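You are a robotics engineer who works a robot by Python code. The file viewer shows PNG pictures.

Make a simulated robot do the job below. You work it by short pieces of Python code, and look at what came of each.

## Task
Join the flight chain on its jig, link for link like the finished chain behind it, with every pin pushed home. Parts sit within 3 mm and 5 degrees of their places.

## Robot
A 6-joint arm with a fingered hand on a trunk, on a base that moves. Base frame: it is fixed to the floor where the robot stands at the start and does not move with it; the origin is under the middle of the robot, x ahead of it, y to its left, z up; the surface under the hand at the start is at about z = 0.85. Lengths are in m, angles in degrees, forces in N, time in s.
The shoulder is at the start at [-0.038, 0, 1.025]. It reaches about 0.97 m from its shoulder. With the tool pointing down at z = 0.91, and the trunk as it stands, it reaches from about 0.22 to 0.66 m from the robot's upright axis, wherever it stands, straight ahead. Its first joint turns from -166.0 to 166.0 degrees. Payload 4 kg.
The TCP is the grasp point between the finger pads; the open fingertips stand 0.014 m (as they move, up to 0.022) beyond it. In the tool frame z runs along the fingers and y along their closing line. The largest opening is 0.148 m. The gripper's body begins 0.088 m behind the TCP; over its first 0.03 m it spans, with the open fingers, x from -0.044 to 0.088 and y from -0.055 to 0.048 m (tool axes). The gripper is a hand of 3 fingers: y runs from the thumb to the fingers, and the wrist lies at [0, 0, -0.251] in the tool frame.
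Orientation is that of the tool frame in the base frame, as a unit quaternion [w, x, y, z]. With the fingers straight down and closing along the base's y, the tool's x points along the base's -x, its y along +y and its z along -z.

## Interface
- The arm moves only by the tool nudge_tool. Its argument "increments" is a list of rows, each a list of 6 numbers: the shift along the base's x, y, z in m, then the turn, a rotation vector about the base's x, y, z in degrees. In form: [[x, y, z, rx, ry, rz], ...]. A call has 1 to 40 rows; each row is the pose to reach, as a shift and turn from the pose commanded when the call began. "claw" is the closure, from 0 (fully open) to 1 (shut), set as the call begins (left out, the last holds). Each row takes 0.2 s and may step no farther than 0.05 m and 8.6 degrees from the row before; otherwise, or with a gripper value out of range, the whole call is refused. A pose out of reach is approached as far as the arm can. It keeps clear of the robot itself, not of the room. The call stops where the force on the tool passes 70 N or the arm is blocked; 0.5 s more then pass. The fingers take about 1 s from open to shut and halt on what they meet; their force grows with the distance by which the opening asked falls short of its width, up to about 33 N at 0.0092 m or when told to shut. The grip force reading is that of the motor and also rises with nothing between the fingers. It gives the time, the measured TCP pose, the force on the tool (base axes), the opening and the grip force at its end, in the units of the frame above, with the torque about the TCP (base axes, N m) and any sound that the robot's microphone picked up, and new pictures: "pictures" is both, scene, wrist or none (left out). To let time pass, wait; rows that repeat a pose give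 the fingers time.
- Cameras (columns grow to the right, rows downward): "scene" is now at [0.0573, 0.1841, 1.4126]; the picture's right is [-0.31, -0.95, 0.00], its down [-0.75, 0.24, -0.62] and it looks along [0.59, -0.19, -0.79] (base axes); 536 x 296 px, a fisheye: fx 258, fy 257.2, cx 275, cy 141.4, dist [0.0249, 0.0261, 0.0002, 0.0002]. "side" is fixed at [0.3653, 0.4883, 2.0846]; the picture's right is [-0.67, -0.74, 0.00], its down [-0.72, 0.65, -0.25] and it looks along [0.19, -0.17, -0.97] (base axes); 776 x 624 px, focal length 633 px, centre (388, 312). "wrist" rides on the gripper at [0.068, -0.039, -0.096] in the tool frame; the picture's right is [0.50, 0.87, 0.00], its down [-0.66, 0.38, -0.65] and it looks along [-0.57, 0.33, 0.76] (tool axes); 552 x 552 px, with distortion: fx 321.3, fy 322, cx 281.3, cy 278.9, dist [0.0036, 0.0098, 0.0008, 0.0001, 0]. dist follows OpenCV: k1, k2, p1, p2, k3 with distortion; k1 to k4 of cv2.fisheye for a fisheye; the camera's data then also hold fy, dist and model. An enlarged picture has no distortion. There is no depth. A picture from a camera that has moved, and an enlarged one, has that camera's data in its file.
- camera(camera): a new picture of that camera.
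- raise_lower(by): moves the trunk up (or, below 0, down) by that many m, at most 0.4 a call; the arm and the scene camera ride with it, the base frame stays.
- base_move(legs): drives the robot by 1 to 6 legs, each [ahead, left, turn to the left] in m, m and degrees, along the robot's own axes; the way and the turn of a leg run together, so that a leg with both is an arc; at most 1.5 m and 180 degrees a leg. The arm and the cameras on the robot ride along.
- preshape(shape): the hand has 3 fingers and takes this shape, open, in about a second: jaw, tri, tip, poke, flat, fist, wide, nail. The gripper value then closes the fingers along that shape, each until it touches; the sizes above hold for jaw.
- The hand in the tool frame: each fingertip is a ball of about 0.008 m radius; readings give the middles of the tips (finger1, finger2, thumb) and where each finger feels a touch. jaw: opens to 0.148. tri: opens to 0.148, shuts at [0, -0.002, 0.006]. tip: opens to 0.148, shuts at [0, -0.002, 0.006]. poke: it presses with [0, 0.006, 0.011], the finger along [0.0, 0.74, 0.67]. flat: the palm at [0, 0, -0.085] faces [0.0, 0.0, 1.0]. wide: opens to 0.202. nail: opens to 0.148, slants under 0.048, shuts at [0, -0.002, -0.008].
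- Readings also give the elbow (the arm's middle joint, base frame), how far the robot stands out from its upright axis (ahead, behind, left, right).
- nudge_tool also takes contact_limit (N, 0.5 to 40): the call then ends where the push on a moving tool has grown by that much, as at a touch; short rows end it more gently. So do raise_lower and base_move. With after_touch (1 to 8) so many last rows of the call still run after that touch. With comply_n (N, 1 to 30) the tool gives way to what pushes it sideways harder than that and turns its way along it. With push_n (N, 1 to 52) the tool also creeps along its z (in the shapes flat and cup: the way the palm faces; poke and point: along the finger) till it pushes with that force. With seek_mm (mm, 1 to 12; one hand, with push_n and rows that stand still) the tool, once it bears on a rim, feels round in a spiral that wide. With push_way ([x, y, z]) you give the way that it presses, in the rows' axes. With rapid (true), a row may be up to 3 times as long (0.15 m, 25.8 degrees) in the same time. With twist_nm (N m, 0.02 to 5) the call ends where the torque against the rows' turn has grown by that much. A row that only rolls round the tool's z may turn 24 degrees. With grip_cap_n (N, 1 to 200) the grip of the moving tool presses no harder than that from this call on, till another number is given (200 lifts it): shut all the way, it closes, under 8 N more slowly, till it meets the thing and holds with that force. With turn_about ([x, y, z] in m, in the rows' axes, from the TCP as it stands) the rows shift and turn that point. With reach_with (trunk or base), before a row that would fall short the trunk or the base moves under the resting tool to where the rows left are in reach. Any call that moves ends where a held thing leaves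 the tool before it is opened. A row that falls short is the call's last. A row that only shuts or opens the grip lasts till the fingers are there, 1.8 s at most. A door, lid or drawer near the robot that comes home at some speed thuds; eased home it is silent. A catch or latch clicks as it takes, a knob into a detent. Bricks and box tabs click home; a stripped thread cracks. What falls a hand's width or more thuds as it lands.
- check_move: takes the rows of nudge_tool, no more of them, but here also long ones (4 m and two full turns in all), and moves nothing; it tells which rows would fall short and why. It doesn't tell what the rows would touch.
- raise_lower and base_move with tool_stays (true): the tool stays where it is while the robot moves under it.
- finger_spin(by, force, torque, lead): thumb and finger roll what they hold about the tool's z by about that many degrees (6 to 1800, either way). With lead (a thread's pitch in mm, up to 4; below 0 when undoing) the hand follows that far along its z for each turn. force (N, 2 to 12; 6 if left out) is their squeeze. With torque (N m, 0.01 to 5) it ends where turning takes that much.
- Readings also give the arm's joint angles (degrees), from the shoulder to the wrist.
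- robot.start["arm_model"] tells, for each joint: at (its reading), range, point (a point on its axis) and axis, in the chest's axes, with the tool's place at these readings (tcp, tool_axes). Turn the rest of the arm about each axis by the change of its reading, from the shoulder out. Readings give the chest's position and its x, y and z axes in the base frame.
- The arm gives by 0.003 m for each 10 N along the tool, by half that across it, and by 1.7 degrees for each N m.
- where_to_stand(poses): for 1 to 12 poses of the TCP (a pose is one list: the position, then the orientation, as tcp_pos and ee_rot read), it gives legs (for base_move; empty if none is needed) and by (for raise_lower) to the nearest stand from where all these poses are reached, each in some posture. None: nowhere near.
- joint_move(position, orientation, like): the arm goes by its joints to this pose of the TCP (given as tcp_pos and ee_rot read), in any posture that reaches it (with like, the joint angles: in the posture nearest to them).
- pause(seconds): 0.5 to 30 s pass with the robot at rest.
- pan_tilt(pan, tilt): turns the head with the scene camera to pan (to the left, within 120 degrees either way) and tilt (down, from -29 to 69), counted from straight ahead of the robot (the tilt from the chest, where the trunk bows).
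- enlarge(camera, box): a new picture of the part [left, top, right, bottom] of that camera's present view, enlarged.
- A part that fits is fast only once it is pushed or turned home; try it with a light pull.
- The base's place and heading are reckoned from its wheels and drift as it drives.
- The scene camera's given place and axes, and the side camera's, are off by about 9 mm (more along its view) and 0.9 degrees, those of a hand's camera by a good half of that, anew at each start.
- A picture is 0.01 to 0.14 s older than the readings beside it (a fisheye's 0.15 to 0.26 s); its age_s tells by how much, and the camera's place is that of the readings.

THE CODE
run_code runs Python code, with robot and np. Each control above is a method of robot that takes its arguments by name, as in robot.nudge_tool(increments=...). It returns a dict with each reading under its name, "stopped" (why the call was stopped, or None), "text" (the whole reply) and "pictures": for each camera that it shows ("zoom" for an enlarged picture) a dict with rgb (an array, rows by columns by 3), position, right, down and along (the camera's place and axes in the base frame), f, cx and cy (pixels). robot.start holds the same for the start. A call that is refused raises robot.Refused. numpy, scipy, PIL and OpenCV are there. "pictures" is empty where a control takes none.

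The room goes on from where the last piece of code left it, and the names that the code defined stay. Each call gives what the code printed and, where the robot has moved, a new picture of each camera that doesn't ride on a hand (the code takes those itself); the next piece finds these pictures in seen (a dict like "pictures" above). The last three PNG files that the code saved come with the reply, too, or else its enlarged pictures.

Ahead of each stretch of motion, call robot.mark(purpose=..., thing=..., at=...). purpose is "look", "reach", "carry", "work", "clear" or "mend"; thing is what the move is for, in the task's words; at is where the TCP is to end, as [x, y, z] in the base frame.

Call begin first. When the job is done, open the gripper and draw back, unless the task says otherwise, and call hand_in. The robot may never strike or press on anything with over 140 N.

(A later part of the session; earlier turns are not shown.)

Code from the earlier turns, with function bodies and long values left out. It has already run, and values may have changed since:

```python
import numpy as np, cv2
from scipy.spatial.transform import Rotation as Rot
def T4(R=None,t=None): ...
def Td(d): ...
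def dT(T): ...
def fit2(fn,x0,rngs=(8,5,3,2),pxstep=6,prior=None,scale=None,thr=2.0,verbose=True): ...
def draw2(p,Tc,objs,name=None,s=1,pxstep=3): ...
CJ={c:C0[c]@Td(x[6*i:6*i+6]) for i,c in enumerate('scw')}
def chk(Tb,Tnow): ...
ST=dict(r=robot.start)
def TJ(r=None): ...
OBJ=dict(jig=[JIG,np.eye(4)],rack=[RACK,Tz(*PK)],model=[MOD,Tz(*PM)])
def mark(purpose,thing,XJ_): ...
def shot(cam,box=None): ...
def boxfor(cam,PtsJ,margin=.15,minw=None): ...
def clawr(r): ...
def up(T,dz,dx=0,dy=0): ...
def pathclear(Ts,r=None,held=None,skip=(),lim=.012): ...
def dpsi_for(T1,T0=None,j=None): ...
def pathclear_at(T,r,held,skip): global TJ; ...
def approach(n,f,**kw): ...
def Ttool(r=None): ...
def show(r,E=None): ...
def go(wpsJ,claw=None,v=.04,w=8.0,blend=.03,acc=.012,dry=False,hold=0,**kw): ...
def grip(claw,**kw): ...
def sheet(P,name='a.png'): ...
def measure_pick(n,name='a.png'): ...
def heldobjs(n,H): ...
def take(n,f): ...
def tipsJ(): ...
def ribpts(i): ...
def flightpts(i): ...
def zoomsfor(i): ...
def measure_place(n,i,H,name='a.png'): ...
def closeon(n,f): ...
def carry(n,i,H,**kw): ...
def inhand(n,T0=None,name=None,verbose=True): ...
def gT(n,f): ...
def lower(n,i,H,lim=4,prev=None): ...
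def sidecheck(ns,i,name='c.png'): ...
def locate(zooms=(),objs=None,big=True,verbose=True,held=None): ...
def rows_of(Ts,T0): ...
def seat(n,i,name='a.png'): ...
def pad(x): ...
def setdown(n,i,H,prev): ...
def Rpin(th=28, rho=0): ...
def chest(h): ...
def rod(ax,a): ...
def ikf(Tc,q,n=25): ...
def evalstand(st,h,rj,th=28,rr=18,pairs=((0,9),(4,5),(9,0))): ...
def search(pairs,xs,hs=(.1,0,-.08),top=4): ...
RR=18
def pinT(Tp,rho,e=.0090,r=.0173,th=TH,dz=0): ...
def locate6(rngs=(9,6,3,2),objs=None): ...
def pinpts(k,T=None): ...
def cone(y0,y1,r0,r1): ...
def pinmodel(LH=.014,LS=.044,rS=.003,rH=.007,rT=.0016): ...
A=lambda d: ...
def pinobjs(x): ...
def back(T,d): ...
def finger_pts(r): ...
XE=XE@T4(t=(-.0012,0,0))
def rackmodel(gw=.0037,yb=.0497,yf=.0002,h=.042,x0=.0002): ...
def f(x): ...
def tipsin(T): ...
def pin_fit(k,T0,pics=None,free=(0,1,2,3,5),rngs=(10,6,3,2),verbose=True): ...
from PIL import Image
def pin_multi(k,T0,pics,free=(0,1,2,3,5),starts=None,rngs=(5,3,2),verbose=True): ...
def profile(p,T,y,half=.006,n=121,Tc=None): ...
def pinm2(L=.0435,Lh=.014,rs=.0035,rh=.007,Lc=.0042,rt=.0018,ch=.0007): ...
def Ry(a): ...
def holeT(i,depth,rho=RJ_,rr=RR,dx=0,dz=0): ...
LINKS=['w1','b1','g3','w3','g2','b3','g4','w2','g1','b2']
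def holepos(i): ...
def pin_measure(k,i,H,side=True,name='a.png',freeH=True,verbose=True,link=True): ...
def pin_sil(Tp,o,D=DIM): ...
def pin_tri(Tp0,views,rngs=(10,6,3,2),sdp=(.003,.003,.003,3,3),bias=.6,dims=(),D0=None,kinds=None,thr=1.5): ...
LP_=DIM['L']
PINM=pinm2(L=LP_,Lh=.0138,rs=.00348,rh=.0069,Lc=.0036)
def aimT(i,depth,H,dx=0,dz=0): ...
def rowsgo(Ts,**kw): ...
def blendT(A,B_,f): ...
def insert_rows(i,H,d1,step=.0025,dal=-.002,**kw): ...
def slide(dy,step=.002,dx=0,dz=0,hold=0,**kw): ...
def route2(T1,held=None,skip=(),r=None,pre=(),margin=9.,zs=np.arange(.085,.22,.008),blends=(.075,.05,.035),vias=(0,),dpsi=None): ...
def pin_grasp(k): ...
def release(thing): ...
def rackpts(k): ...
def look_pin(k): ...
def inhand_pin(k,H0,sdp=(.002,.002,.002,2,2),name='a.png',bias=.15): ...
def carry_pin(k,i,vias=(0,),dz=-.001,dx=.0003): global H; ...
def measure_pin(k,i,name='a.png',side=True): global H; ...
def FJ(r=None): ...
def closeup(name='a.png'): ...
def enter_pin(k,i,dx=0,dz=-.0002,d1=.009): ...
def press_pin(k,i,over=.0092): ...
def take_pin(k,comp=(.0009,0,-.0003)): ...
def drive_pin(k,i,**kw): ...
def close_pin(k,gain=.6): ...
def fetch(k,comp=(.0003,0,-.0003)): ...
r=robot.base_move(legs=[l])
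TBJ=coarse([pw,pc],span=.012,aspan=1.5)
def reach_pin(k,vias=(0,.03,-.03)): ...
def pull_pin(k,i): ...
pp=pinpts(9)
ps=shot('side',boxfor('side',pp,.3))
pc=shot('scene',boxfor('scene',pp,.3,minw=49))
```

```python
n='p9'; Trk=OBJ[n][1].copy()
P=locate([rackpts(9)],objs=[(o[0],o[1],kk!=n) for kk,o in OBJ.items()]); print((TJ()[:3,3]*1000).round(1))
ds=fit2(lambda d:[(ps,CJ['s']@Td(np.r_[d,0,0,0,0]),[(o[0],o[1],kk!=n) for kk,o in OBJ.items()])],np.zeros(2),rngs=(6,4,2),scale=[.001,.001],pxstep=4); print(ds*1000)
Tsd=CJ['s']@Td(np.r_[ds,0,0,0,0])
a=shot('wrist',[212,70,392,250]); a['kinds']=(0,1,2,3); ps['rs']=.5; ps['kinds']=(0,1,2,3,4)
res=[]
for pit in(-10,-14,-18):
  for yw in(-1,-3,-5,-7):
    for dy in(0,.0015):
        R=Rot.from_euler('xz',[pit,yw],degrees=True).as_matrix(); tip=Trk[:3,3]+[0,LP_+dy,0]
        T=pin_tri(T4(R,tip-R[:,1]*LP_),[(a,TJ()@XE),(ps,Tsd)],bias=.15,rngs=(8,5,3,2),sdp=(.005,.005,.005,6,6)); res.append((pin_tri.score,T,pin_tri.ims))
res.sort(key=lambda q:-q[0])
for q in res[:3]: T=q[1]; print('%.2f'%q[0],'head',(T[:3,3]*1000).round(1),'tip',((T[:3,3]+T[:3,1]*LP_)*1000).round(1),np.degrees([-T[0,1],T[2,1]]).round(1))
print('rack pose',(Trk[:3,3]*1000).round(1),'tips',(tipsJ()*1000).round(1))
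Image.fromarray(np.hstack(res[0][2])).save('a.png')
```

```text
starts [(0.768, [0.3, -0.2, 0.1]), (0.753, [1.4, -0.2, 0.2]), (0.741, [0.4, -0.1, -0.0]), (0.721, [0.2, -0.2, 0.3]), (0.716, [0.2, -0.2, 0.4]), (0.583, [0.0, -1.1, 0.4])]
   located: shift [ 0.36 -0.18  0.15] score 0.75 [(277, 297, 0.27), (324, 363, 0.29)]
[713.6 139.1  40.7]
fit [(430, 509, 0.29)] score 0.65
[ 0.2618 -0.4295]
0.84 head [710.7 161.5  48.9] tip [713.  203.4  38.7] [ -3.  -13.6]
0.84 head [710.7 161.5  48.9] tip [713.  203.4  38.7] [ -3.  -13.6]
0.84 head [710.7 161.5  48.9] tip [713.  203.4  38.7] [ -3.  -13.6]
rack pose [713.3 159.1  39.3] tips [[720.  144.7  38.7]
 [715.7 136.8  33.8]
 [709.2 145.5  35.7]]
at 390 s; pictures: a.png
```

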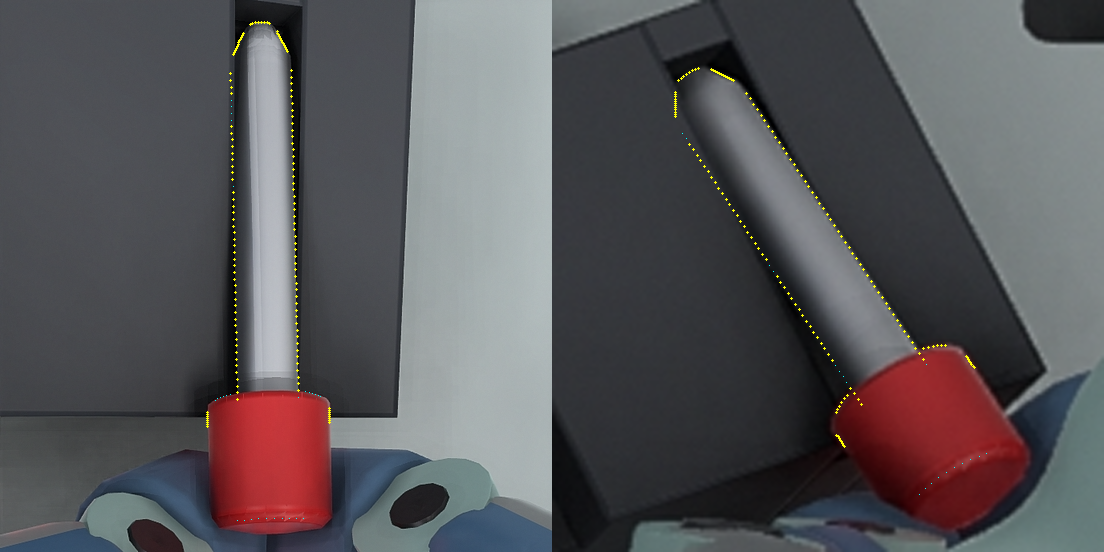

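```python
A=TJ(); B_=up(A,0,0,-.0015)
mark('mend','pin 10: let its head sink back into the rack',B_[:3,3])
r=rowsgo([B_,B_])
r=rowsgo([B_],claw=float(clawr(.0135)))
Image.fromarray(shot('wrist',[192,60,412,280])['rgb']).save('b.png')
```

```text
t 390.3 stop:  | read [714. 138.  42.] F_J [-0.1  0.8 -0.2] w 0.0 gf 6.4 r [6.3 5.5 7. ] q [27, 35, 0, 62, 13, 40, 73] {}
t 391.2 stop:  | read [714.  138.   41.9] F_J [-0.  -0.1  0.1] w 0.0089 gf 0.0 r [13.3 12.3 12.7] q [27, 35, 0, 62, 13, 40, 73] {}
at 391 s; pictures: scene, side, b.png
```

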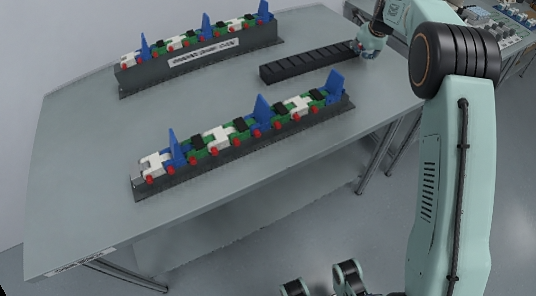

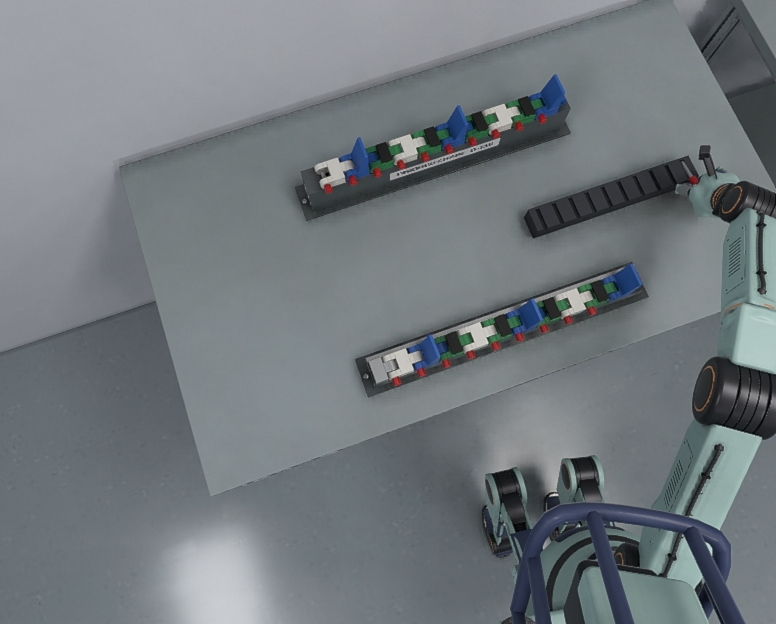

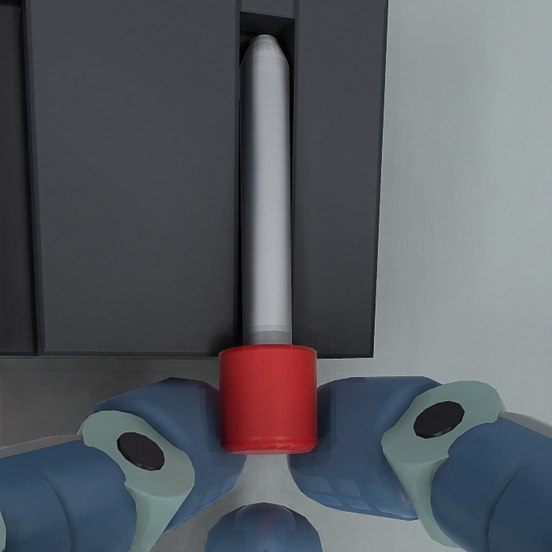

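```python
def loose_pin(T0,pits=(0,3,-3),name='a.png'):
    n='p9'; locate([rackpts(9)],objs=[(o[0],o[1],kk!=n) for kk,o in OBJ.items()],verbose=False); print('locate %.2f'%locate.score,(TJ()[:3,3]*1000).round(1))
    ps=shot('side',boxfor('side',pinpts(9,Trk),.3)); a=shot('wrist',[212,66,402,256]); a['kinds']=(0,1,2,3); ps['rs']=.5; ps['kinds']=(0,1,2,3,4)
    res=[]; tip0=T0[:3,3]+T0[:3,1]*LP_; y0,p0=np.degrees([-T0[0,1],T0[2,1]])
    for pit in pits:
      for yw in(0,1.2,-1.2):
        for dy in(0,-.001):
            R=Rot.from_euler('xz',[p0+pit,y0+yw],degrees=True).as_matrix()
            T=pin_tri(T4(R,tip0+[0,dy,0]-R[:,1]*LP_),[(a,TJ()@XE),(ps,Tsd)],bias=.15,rngs=(8,5,3,2),sdp=(.005,.005,.005,6,6)); res.append((pin_tri.score,T,pin_tri.ims))
    res.sort(key=lambda q:-q[0])
    for q in res[:3]: T=q[1]; print('%.2f'%q[0],'head',(T[:3,3]*1000).round(1),'tip',((T[:3,3]+T[:3,1]*LP_)*1000).round(1),np.degrees([-T[0,1],T[2,1]]).round(1))
    T=res[0][1]; print('tips in pin',tipsin(T),'lower rim',((T[:3,3]-T[:3,2]*.0069)*1000).round(1))
    Image.fromarray(np.hstack(res[0][2])).save(name); return T
Tl=loose_pin(res[0][1],pits=(1,3,5))
for q in OBJ['rack'][0][:4]+OBJ['rack'][0][-3:]: V=q['V']@OBJ['rack'][1][:3,:3].T+OBJ['rack'][1][:3,3]; print((V.min(0)*1000).round(1),(V.max(0)*1000).round(1))
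```

```text
locate 0.68 [714.  137.8  40.8]
0.91 head [711.8 160.7  46.4] tip [713.5 203.2  38.8] [ -2.3 -10.2]
0.91 head [711.8 160.7  46.4] tip [713.5 203.2  38.8] [ -2.3 -10.1]
0.91 head [711.8 160.7  46.4] tip [713.5 203.2  38.8] [ -2.3 -10.2]
tips in pin [[15.0, -13.3, -6.9], [7.4, -27.2, -21.6], [-7.1, -13.0, -12.9]] lower rim [711.7 159.5  39.6]
[371.1 160.2   0. ] [731.1 210.4  36. ]
[371.3 160.4  36. ] [385.4 210.4  42. ]
[392.7 160.4  36. ] [421.4 210.4  42. ]
[428.7 160.3  36. ] [457.4 210.4  42. ]
[644.7 160.2  36. ] [673.4 210.3  42. ]
[680.7 160.2  36. ] [709.4 210.2  42. ]
[716.7 160.2  36. ] [730.9 210.2  42. ]
at 391 s; pictures: a.png
```

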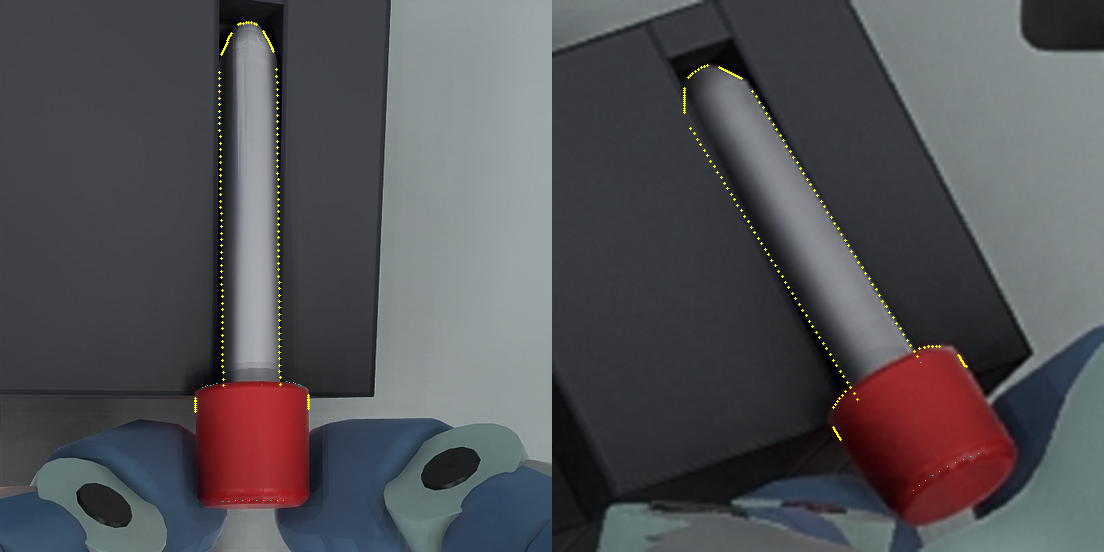

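```python
r=rowsgo([TJ()],claw=float(clawr(.0205)))
Image.fromarray(shot('wrist',[192,60,412,280])['rgb']).save('b.png')
Tl=loose_pin(Trk@T4(t=(0,.0007,0)),pits=(0,-2,-5))
```

```text
t 392.0 stop:  | read [714.  138.   41.9] F_J [0.1 0.  0.2] w 0.0234 gf 0.0 r [19.9 19.7 20. ] q [27, 35, 0, 62, 13, 40, 73] {}
locate 0.62 [715.2 138.1  40.2]
0.83 head [714.  160.8  39.6] tip [714.7 203.9  37. ] [-0.9 -3.4]
0.81 head [714.9 160.8  37.3] tip [714.7 204.   36.9] [ 0.2 -0.4]
0.81 head [714.9 160.8  37.2] tip [714.7 204.   36.9] [ 0.2 -0.4]
tips in pin [[18.1, -11.2, 4.6], [6.3, -36.3, -15.3], [-14.8, -10.6, -6.1]] lower rim [714.  160.4  32.7]
at 392 s; pictures: scene, side, b.png, a.png
```

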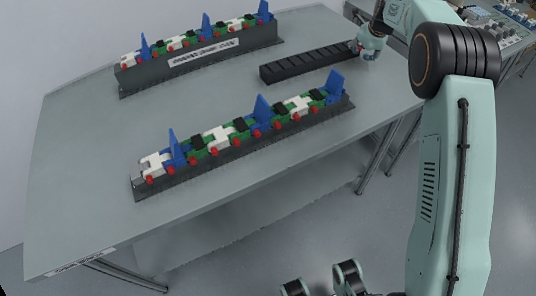

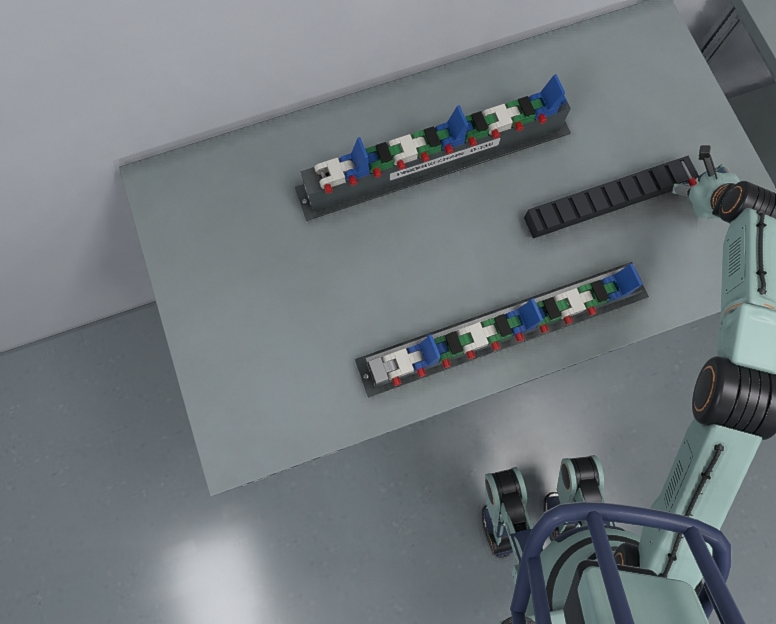

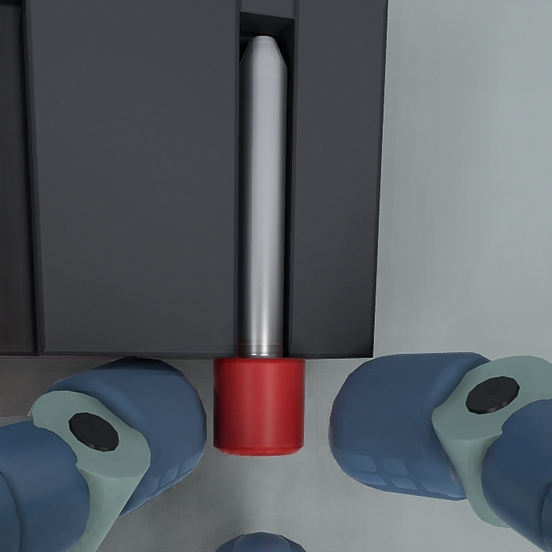

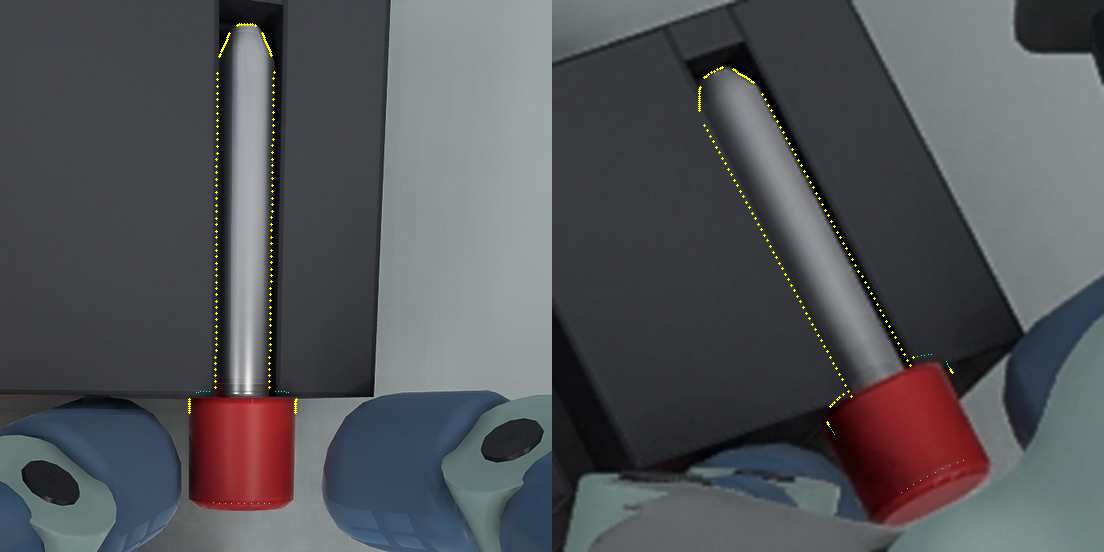

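```python
OBJ['p9'][1]=Trk@T4(t=(0,.0009,0))
ST['E']=TBJ@T4(t=np.array([.7139,.1378,.0408])-TJ()[:3,3])@TJ()
P=locate([rackpts(9)],big=False); print((TJ()[:3,3]*1000).round(1),'tips',tipsin(OBJ['p9'][1]))
def midoff(k):
    t=np.array(tipsin(OBJ['p%d'%k][1])); m=(t[0]+t[2])/2; c,s=np.cos(np.radians(RR)),np.sin(np.radians(RR)); return np.array([m[0]*c+m[2]*s,m[1],-m[0]*s+m[2]*c]).round(2)
print('lateral, along, height',midoff(9))
Tg=pin_grasp(9); lat=np.array([np.cos(np.radians(RR)),0,np.sin(np.radians(RR))]); upv=np.array([-lat[2],0,lat[0]])
Tg=T4(t=-lat*.0003+upv*.001)@Tg; print('move',((Tg[:3,3]-TJ()[:3,3])*1000).round(2))
mark('mend','pin 10: grip its head anew',Tg[:3,3])
r=rowsgo([Tg,Tg])
P=locate([rackpts(9)]); print('tips',tipsin(OBJ['p9'][1]),midoff(9))
Image.fromarray(shot('wrist',[232,160,372,300])['rgb']).save('b.png'); sheet(P)
```

```text
located: shift [ 0.1  -0.01  0.31] score 0.67 [(323, 348, 0.35), (448, 503, 0.36)]
[714.  137.8  41.1] tips [[17.4, -10.8, 6.5], [5.2, -36.9, -11.9], [-15.4, -10.3, -4.4]]
lateral, along, height [  1.28 -10.55   0.69]
move [-1.65  2.3   0.63]
t 392.6 stop:  | read [711.1 141.5  40.8] F_J [0.1 1.1 0. ] w 0.0235 gf 0.1 r [19.9 19.7 20. ] q [26, 35, 0, 62, 13, 39, 73] {}
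   starts [(0.689, [-1.0, 0.0, 0.4]), (0.68, [-1.1, 0.0, 0.5]), (0.617, [0.2, 0.2, -0.1]), (0.564, [0.2, 0.7, 0.3]), (0.481, [0.2, -0.4, -1.5]), (0.414, [5.1, 0.1, 0.1])]
   located: shift [-0.89  0.11  0.16] score 0.67 [(276, 313, 0.32), (442, 480, 0.35)]
tips [[14.8, -8.4, 7.4], [2.7, -34.4, -11.2], [-18.0, -7.9, -3.6]] [-0.93 -8.15  2.3 ]
at 393 s; pictures: scene, side, b.png, a.png
```

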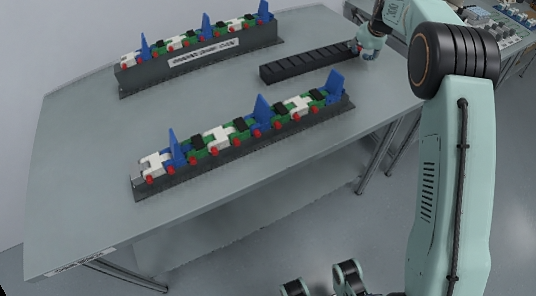

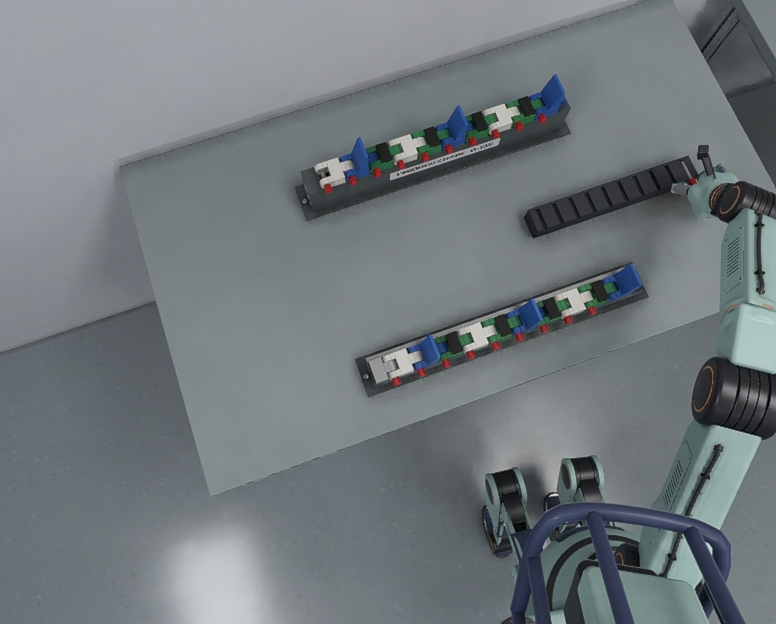

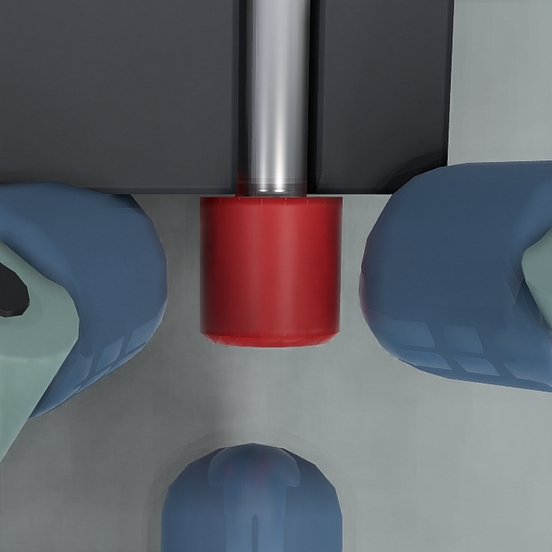

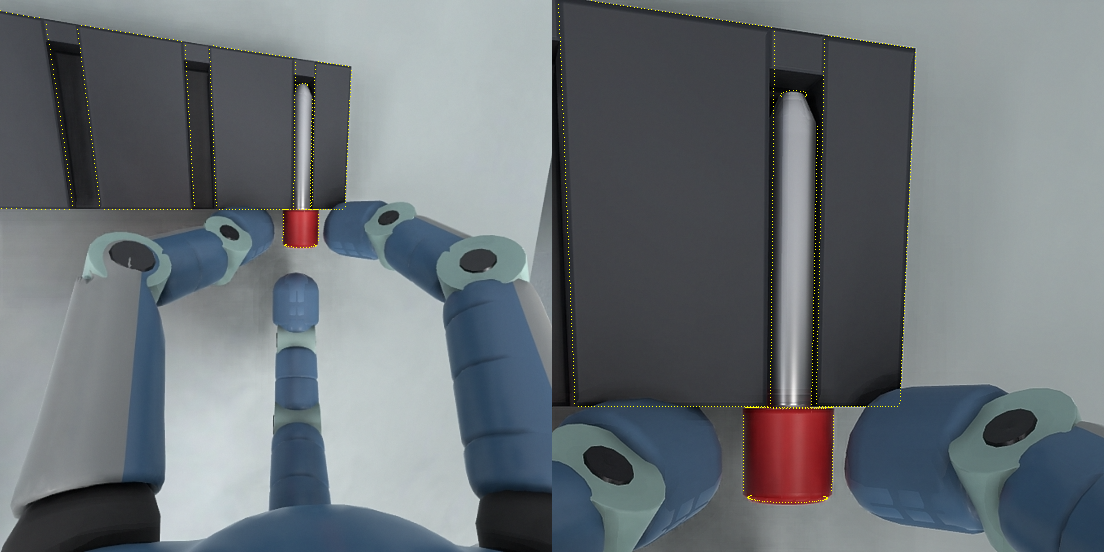

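```python
r=rowsgo([TJ()]*5,claw=1.0,grip_cap_n=14); print(r.get('touch'))
P=locate([rackpts(9)],objs=[(o[0],o[1],kk!='p9') for kk,o in OBJ.items()],verbose=False); print('locate %.2f'%locate.score,'tips',tipsin(OBJ['p9'][1]))
Image.fromarray(shot('wrist',[192,60,412,280])['rgb']).save('b.png')
```

```text
t 394.3 stop:  | read [711.2 141.7  41. ] F_J [-0.   0.2 -0. ] w 0.0125 gf 13.9 r [13.4  2.6 13.3] q [26, 35, 0, 62, 13, 39, 73] {}
[[0.0082, 0.0041, 0.0061], [0.0018, -0.0013, 0.0059], [0.0027, -0.0081, 0.006]]
locate 0.75 tips [[10.2, -12.6, 6.6], [-1.6, -20.7, 1.0], [-12.6, -11.7, 0.3]]
at 394 s; pictures: scene, side, b.png
```

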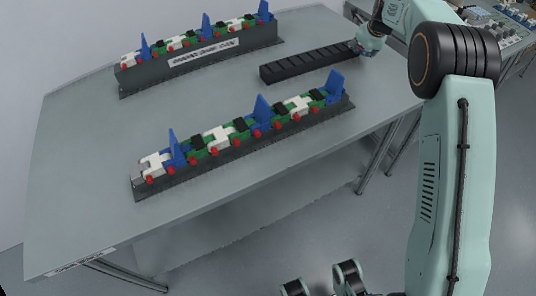

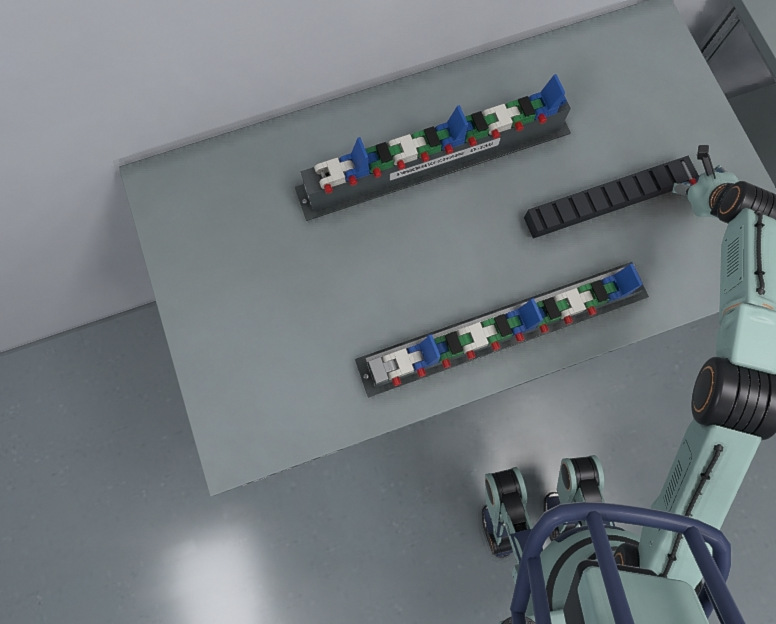

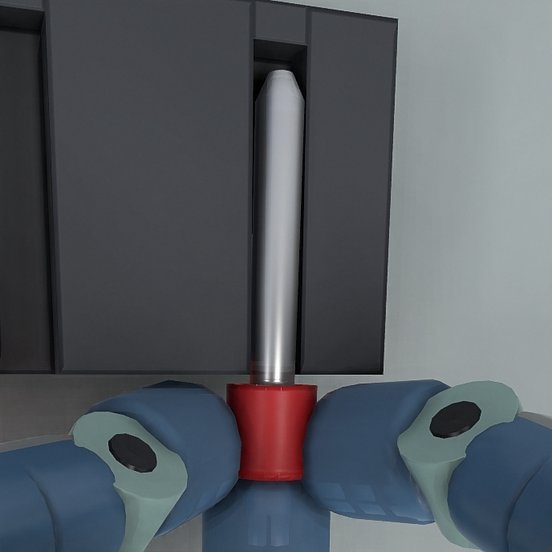

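```python
carry_pin(9,9,vias=(0,-.03,.03),dz=-.0005,dx=-.0003); measure_pin(9,9); print(ST['r'].get('touch'))
```

```text
route 0.471 m, z 0.133, blend 0.050 via 0.00 {'jig': (11.5, 0.98, 108), 'rack': (0.6, 0.0, 65), 'b2': (7.9, 0.93, 110)}
t 397.3 stop:  | read [450.8 -91.5  53.8] F_J [0.2 0.1 0.1] w 0.0116 gf 13.9 r [14.   2.6 13.3] q [32, -4, 0, 124, 51, 48, 49] {}
   locate 0.27 tool [-0.2  0.1 -0.   0.1 -0.  -0.1] links [-0.   0.5 -0.3 -0.6 -0.  -0.2] score 0.66
   tip-hole [ 2.45 -9.62 -2.12] yaw,pitch [-1.93 -0.52] 0.98 [(84, 86, 0.16), (55, 56, 0.12), (130, 130, 0.09)]
   change [-0.8  0.4  1.7  0.2  0.  -1.8] tips [[11.9, -10.6, 4.2], [-0.2, -19.5, -1.3], [-11.5, -10.8, -2.0]] hole [449.8 -22.   52. ] tongue [450.2   0.4  52. ]
[[0.008, 0.0033, 0.0058], [0.0019, -0.0015, 0.0055], [0.002, -0.0091, 0.0057]]
at 397 s; pictures: scene, side, a.png
```

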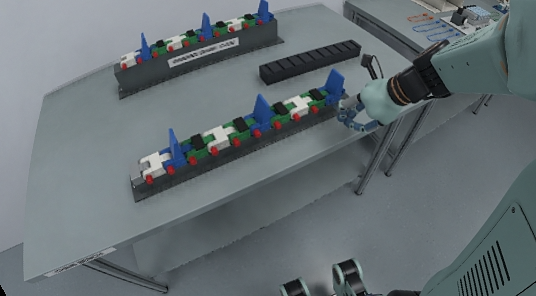

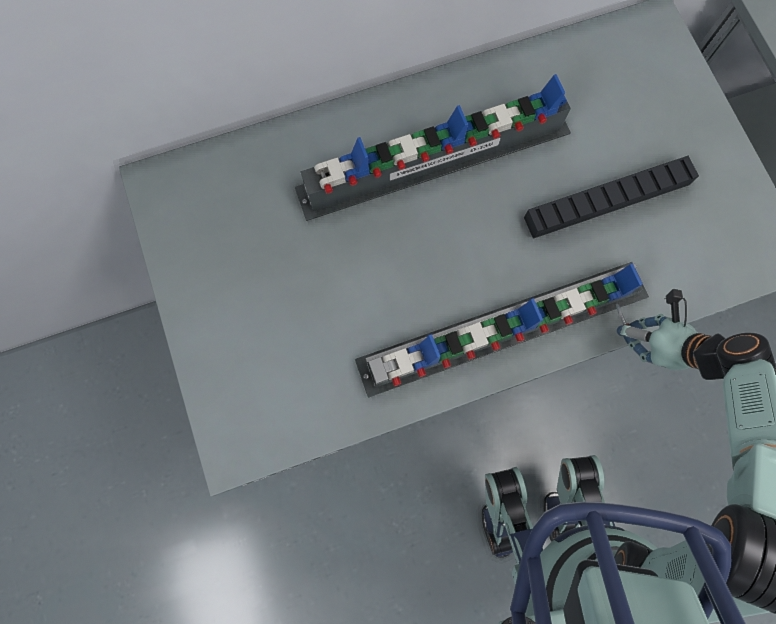

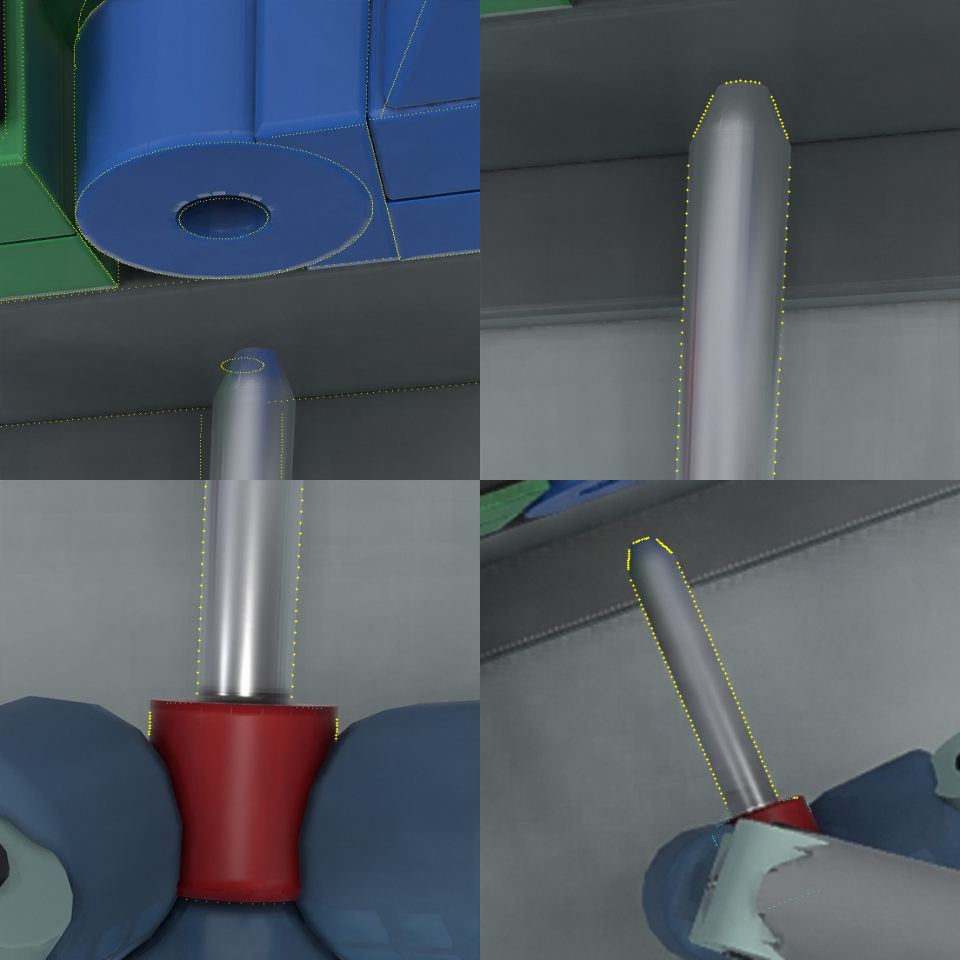

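```python
k=i=9
r=enter_pin(k,i,dx=.0002); Image.fromarray(shot('wrist',[212,20,392,200])['rgb']).save('b.png')
if not r['stopped'] and np.linalg.norm(FJ())<3:
    r=press_pin(k,i,over=.0087); closeup('c.png')
    if not r['stopped'] and 'snap' in str(r.get('heard')): pull_pin(k,i)
```

```text
t 399.6 stop:  | read [450.7 -73.1  55.1] F_J [ 0.2  0.2 -0.3] w 0.0121 gf 13.9 r [14.   2.6 13.3] q [30, -2, 0, 121, 51, 48, 49] {}
t 403.6 stop:  | read [449.5 -36.3  56.2] F_J [ -0.8 -17.2   0.3] w 0.0125 gf 13.9 r [13.   3.8 11.7] q [26, 2, 0, 114, 49, 48, 54] {'heard': 'snap'}
   !! reading differs from the aim [450.6 -31.8  53.8]
t 405.1 stop:  | read [449.9 -41.5  54.9] F_J [0.  3.2 0. ] w 0.0125 gf 14.0 r [12.8  1.8 12.4] q [27, 1, 0, 116, 50, 47, 53] {}
at 405 s; pictures: scene, side, b.png, c.png, a.png
```

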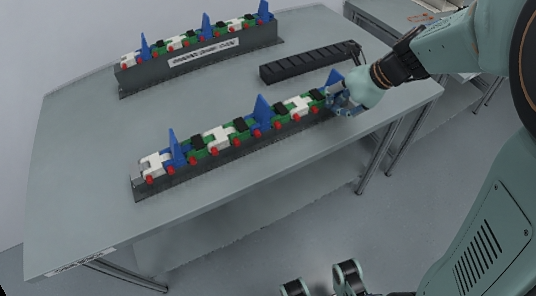

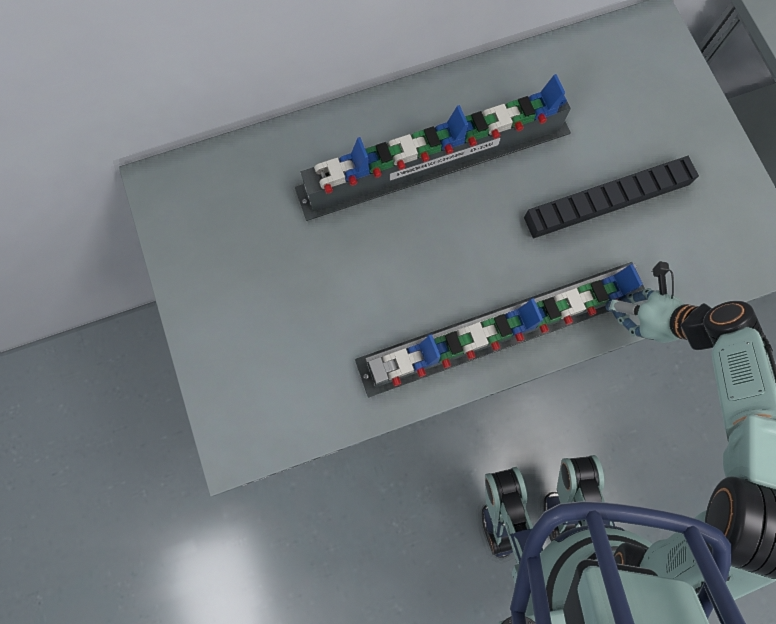

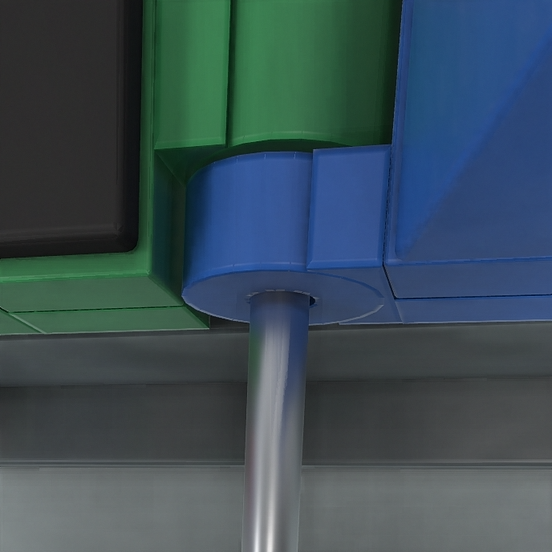

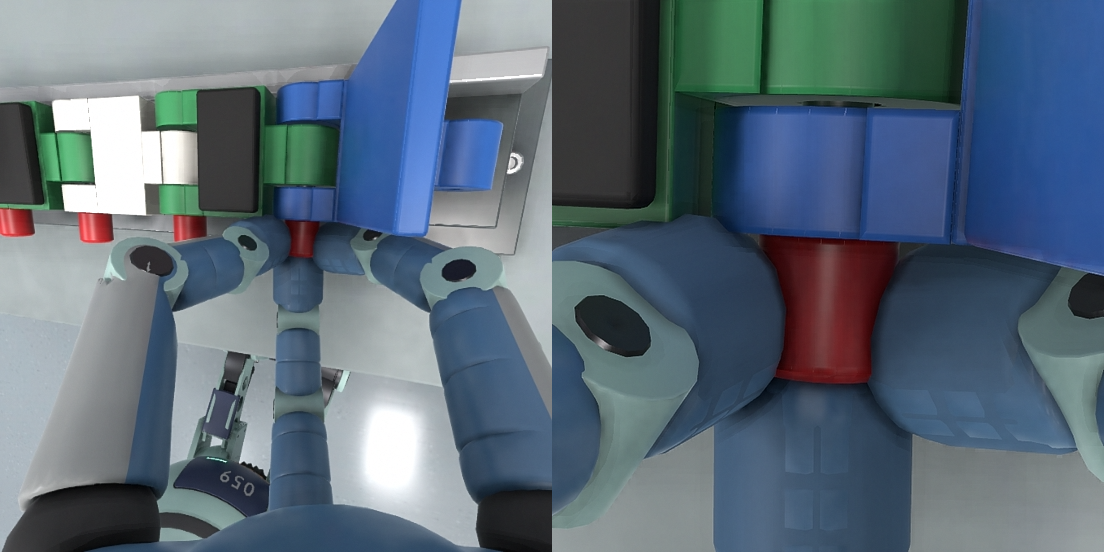

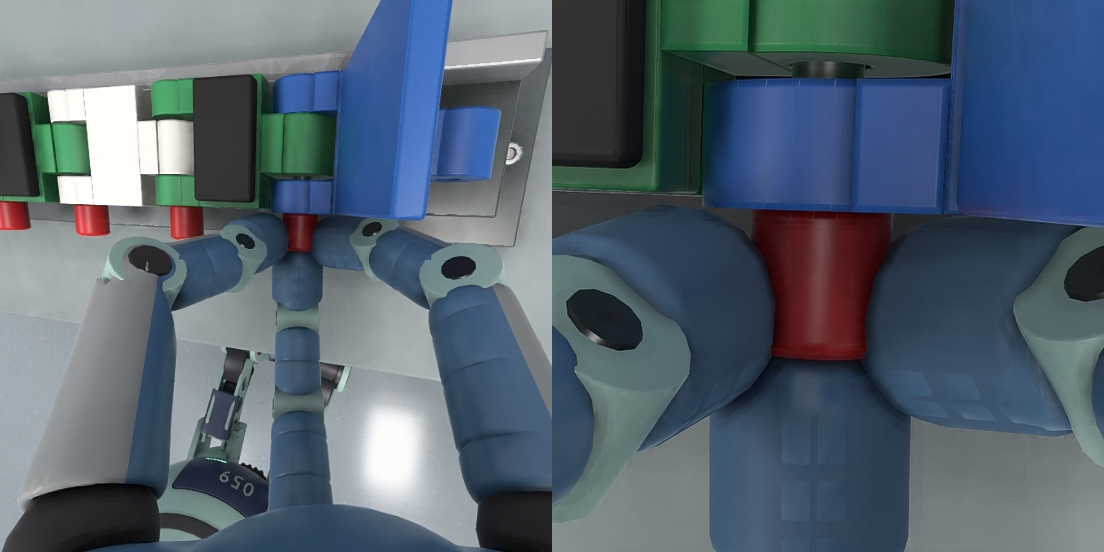

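```python
A=TJ(); Tend=up(A,.13,.01,-.11)
Ts=[up(A,dz,0,dy) for dy,dz in[(-.0008,0),(-.0025,0),(-.0055,.001),(-.011,.005),(-.022,.016),(-.038,.034),(-.054,.054),(-.064,.068)]]
print(pathclear(Ts,.0205,lim=.02),pathclear_at(Ts[-1],.082,None,()),pathclear_at(Tend,.082,None,()),chk(TBJ@Tend,Ttool()))
mark('clear','the joined chain',Tend[:3,3])
r=rowsgo(Ts,claw=float(clawr(.0205)))
r=go([Tend],claw=0.0,v=.025,acc=.012)
```

```text
{'jig': (0.7, 0.0, 21), 'g1': (-0.3, 0.0, 65), 'w2': (12.9, 0.0, 65), 'b2': (-2.0, 0.0, 21), 'p8': (14.5, 0.0, 65), 'p9': (1.9, 0.18, 21)} {} {} would fall short: row 1 (row 1: the arm would meet the robot's body; short by 0.043 m and 0.0 degrees; the last pose is in reach with the trunk moved by 0.05 m; with reach_with the robot looks for a place from which the rows are in reach)
t 407.8 stop:  | read [ 450.4 -105.9  121.8] F_J [ 0.1 -0.1 -0.1] w 0.0232 gf 0.1 r [20.2 19.3 19.7] q [35, -10, 0, 118, 46, 59, 55] {}
Traceback (most recent call last):
  File "code168", line 6, in <module>
    r=go([Tend],claw=0.0,v=.025,acc=.012)
  File "code51", line 20, in go
    assert c.startswith('every row'),c
           ~~~~~~~~~~~~^^^^^^^^^^^^^
AssertionError: would fall short: row 2, 3, 4, 5 (row 2: the arm would meet the robot's body; short by 0.004 m and 0.0 degrees; the last pose is in reach with the trunk moved by 0.05 m; with reach_with the robot looks for a place from which the rows are in reach)
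at 408 s; pictures: scene, side
```

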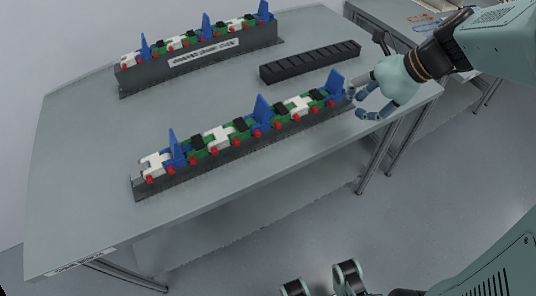

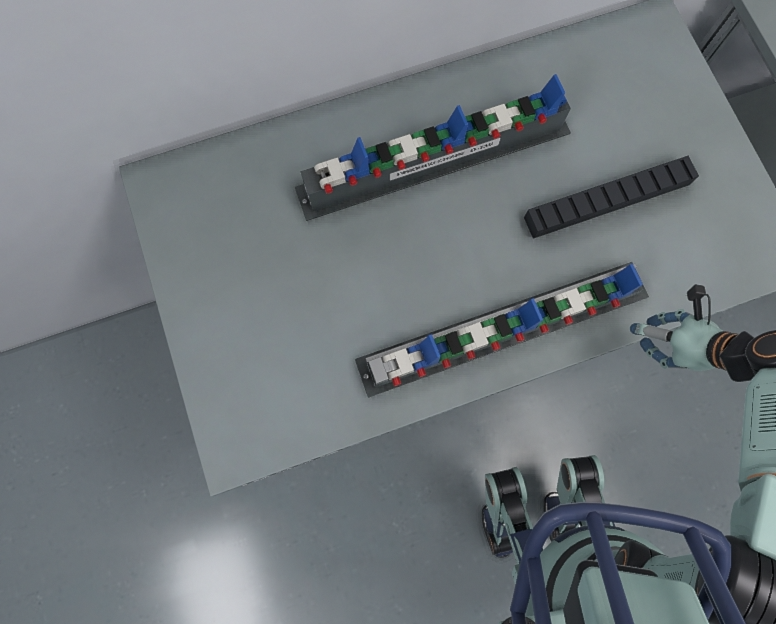

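```python
for d in [(.07,.05,.01),(.06,.06,.02),(.06,.03,.015),(.05,.07,.0)]:
    T=up(TJ(),*d); print(d,chk(TBJ@T,Ttool())[:60],pathclear([T],.082,lim=.04))
for i in range(10): OBJ['p%d'%i][1]=T4(t=holepos(i))
ims=[];raw=[]
for grp in [(0,1,2),(3,4,5),(6,7),(8,9)]:
    pts_=[holepos(grp[0])+[-.02,-.02,0],holepos(grp[-1])+[.05,.045,.03]]
    p=shot('side',boxfor('side',pts_,.05)); raw.append(p['rgb'])
    ds=fit2(lambda d:[(p,CJ['s']@Td(np.r_[d,0,0,0,0]),[(o[0],o[1],kk=='jig') for kk,o in OBJ.items()])],np.zeros(2),rngs=(4,2),scale=[.001,.001],pxstep=4,verbose=False)
    Tc=CJ['s']@Td(np.r_[ds,0,0,0,0])
    for it in range(2):
      for i in grp:
        ln=LINKS[i]; L0=OBJ[ln][1]; rest=[(o[0],o[1],False) for kk,o in OBJ.items() if kk!=ln]
        x=fit2(lambda x:[(p,Tc,[(OBJ[ln][0],L0@Td([x[0],x[1],0,0,0,x[2]]))]+rest)],np.zeros(3),rngs=(6,4,2),scale=[.001,.001,1],pxstep=4,verbose=False); s1=fit2.score
        OBJ[ln][1]=L0@Td([x[0],x[1],0,0,0,x[2]]); P0=OBJ[ln][1]@T4(t=(-.025,-.022,.012)); n='p%d'%i; rest=[(o[0],o[1],False) for kk,o in OBJ.items() if kk!=n]
        y=fit2(lambda y:[(p,Tc,[(PINM[:2],P0@T4(t=(y[0],y[1],0)))]+rest)],np.zeros(2),rngs=(5,3,2),scale=[.001,.001],pxstep=3,verbose=False); OBJ[n][1]=P0@T4(t=(y[0],y[1],0))
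        if it: print(i,ln,'off slot',((OBJ[ln][1][:3,3]-[.025+.05*i,0,.04])*1000).round(1),'yaw %.1f'%dT(OBJ[ln][1])[5],'score %.2f'%s1,'| head vs face',(y*1000).round(2),'%.2f'%fit2.score)
    ims.append(draw2(p,Tc,list(OBJ.values())))
Image.fromarray(np.vstack([np.hstack(raw[:2]),np.hstack(raw[2:])])).save('a.png')
pc=shot('scene',[105,0,385,215]); Image.fromarray(pc['rgb']).resize((pc['rgb'].shape[1]*2,pc['rgb'].shape[0]*2),Image.LANCZOS).save('b.png')
Image.fromarray(shot('side',[280,60,680,410])['rgb']).save('c.png')
```

```text
(0.07, 0.05, 0.01) every row is in reach {}
(0.06, 0.06, 0.02) every row is in reach {}
(0.06, 0.03, 0.015) every row is in reach {}
(0.05, 0.07, 0.0) every row is in reach {}
0 w1 off slot [-0.2 -0.5  0. ] yaw 0.5 score 0.70 | head vs face [ 0.12 -0.42] 0.88
1 b1 off slot [ 0.1 -0.5  0. ] yaw 0.3 score 0.64 | head vs face [-0.39 -0.39] 0.89
2 g3 off slot [ 0.  -0.5  0. ] yaw 0.7 score 0.66 | head vs face [-0.06 -0.29] 0.92
3 w3 off slot [-0.  -0.5  0. ] yaw 0.5 score 0.45 | head vs face [-0.32 -0.5 ] 0.41
4 g2 off slot [ 0.9 -0.6  0. ] yaw 0.4 score 0.44 | head vs face [-1.1  -0.33] 0.41
5 b3 off slot [-0.4 -0.5  0. ] yaw 1.6 score 0.41 | head vs face [ 0.13 -0.06] 0.40
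6 g4 off slot [-0.4 -0.7  0. ] yaw -0.8 score 0.32 | head vs face [-0.48 -0.32] 0.29
7 w2 off slot [ 0.4 -0.6  0. ] yaw 1.0 score 0.32 | head vs face [-0.89 -0.15] 0.24
8 g1 off slot [-0.1  0.3  0. ] yaw -0.3 score 0.67 | head vs face [ 0.49 -0.33] 0.98
9 b2 off slot [-0.1 -0.4  0. ] yaw 0.6 score 0.72 | head vs face [-0.54 -0.34] 0.97
at 408 s; pictures: scene, side, a.png, b.png, c.png
```

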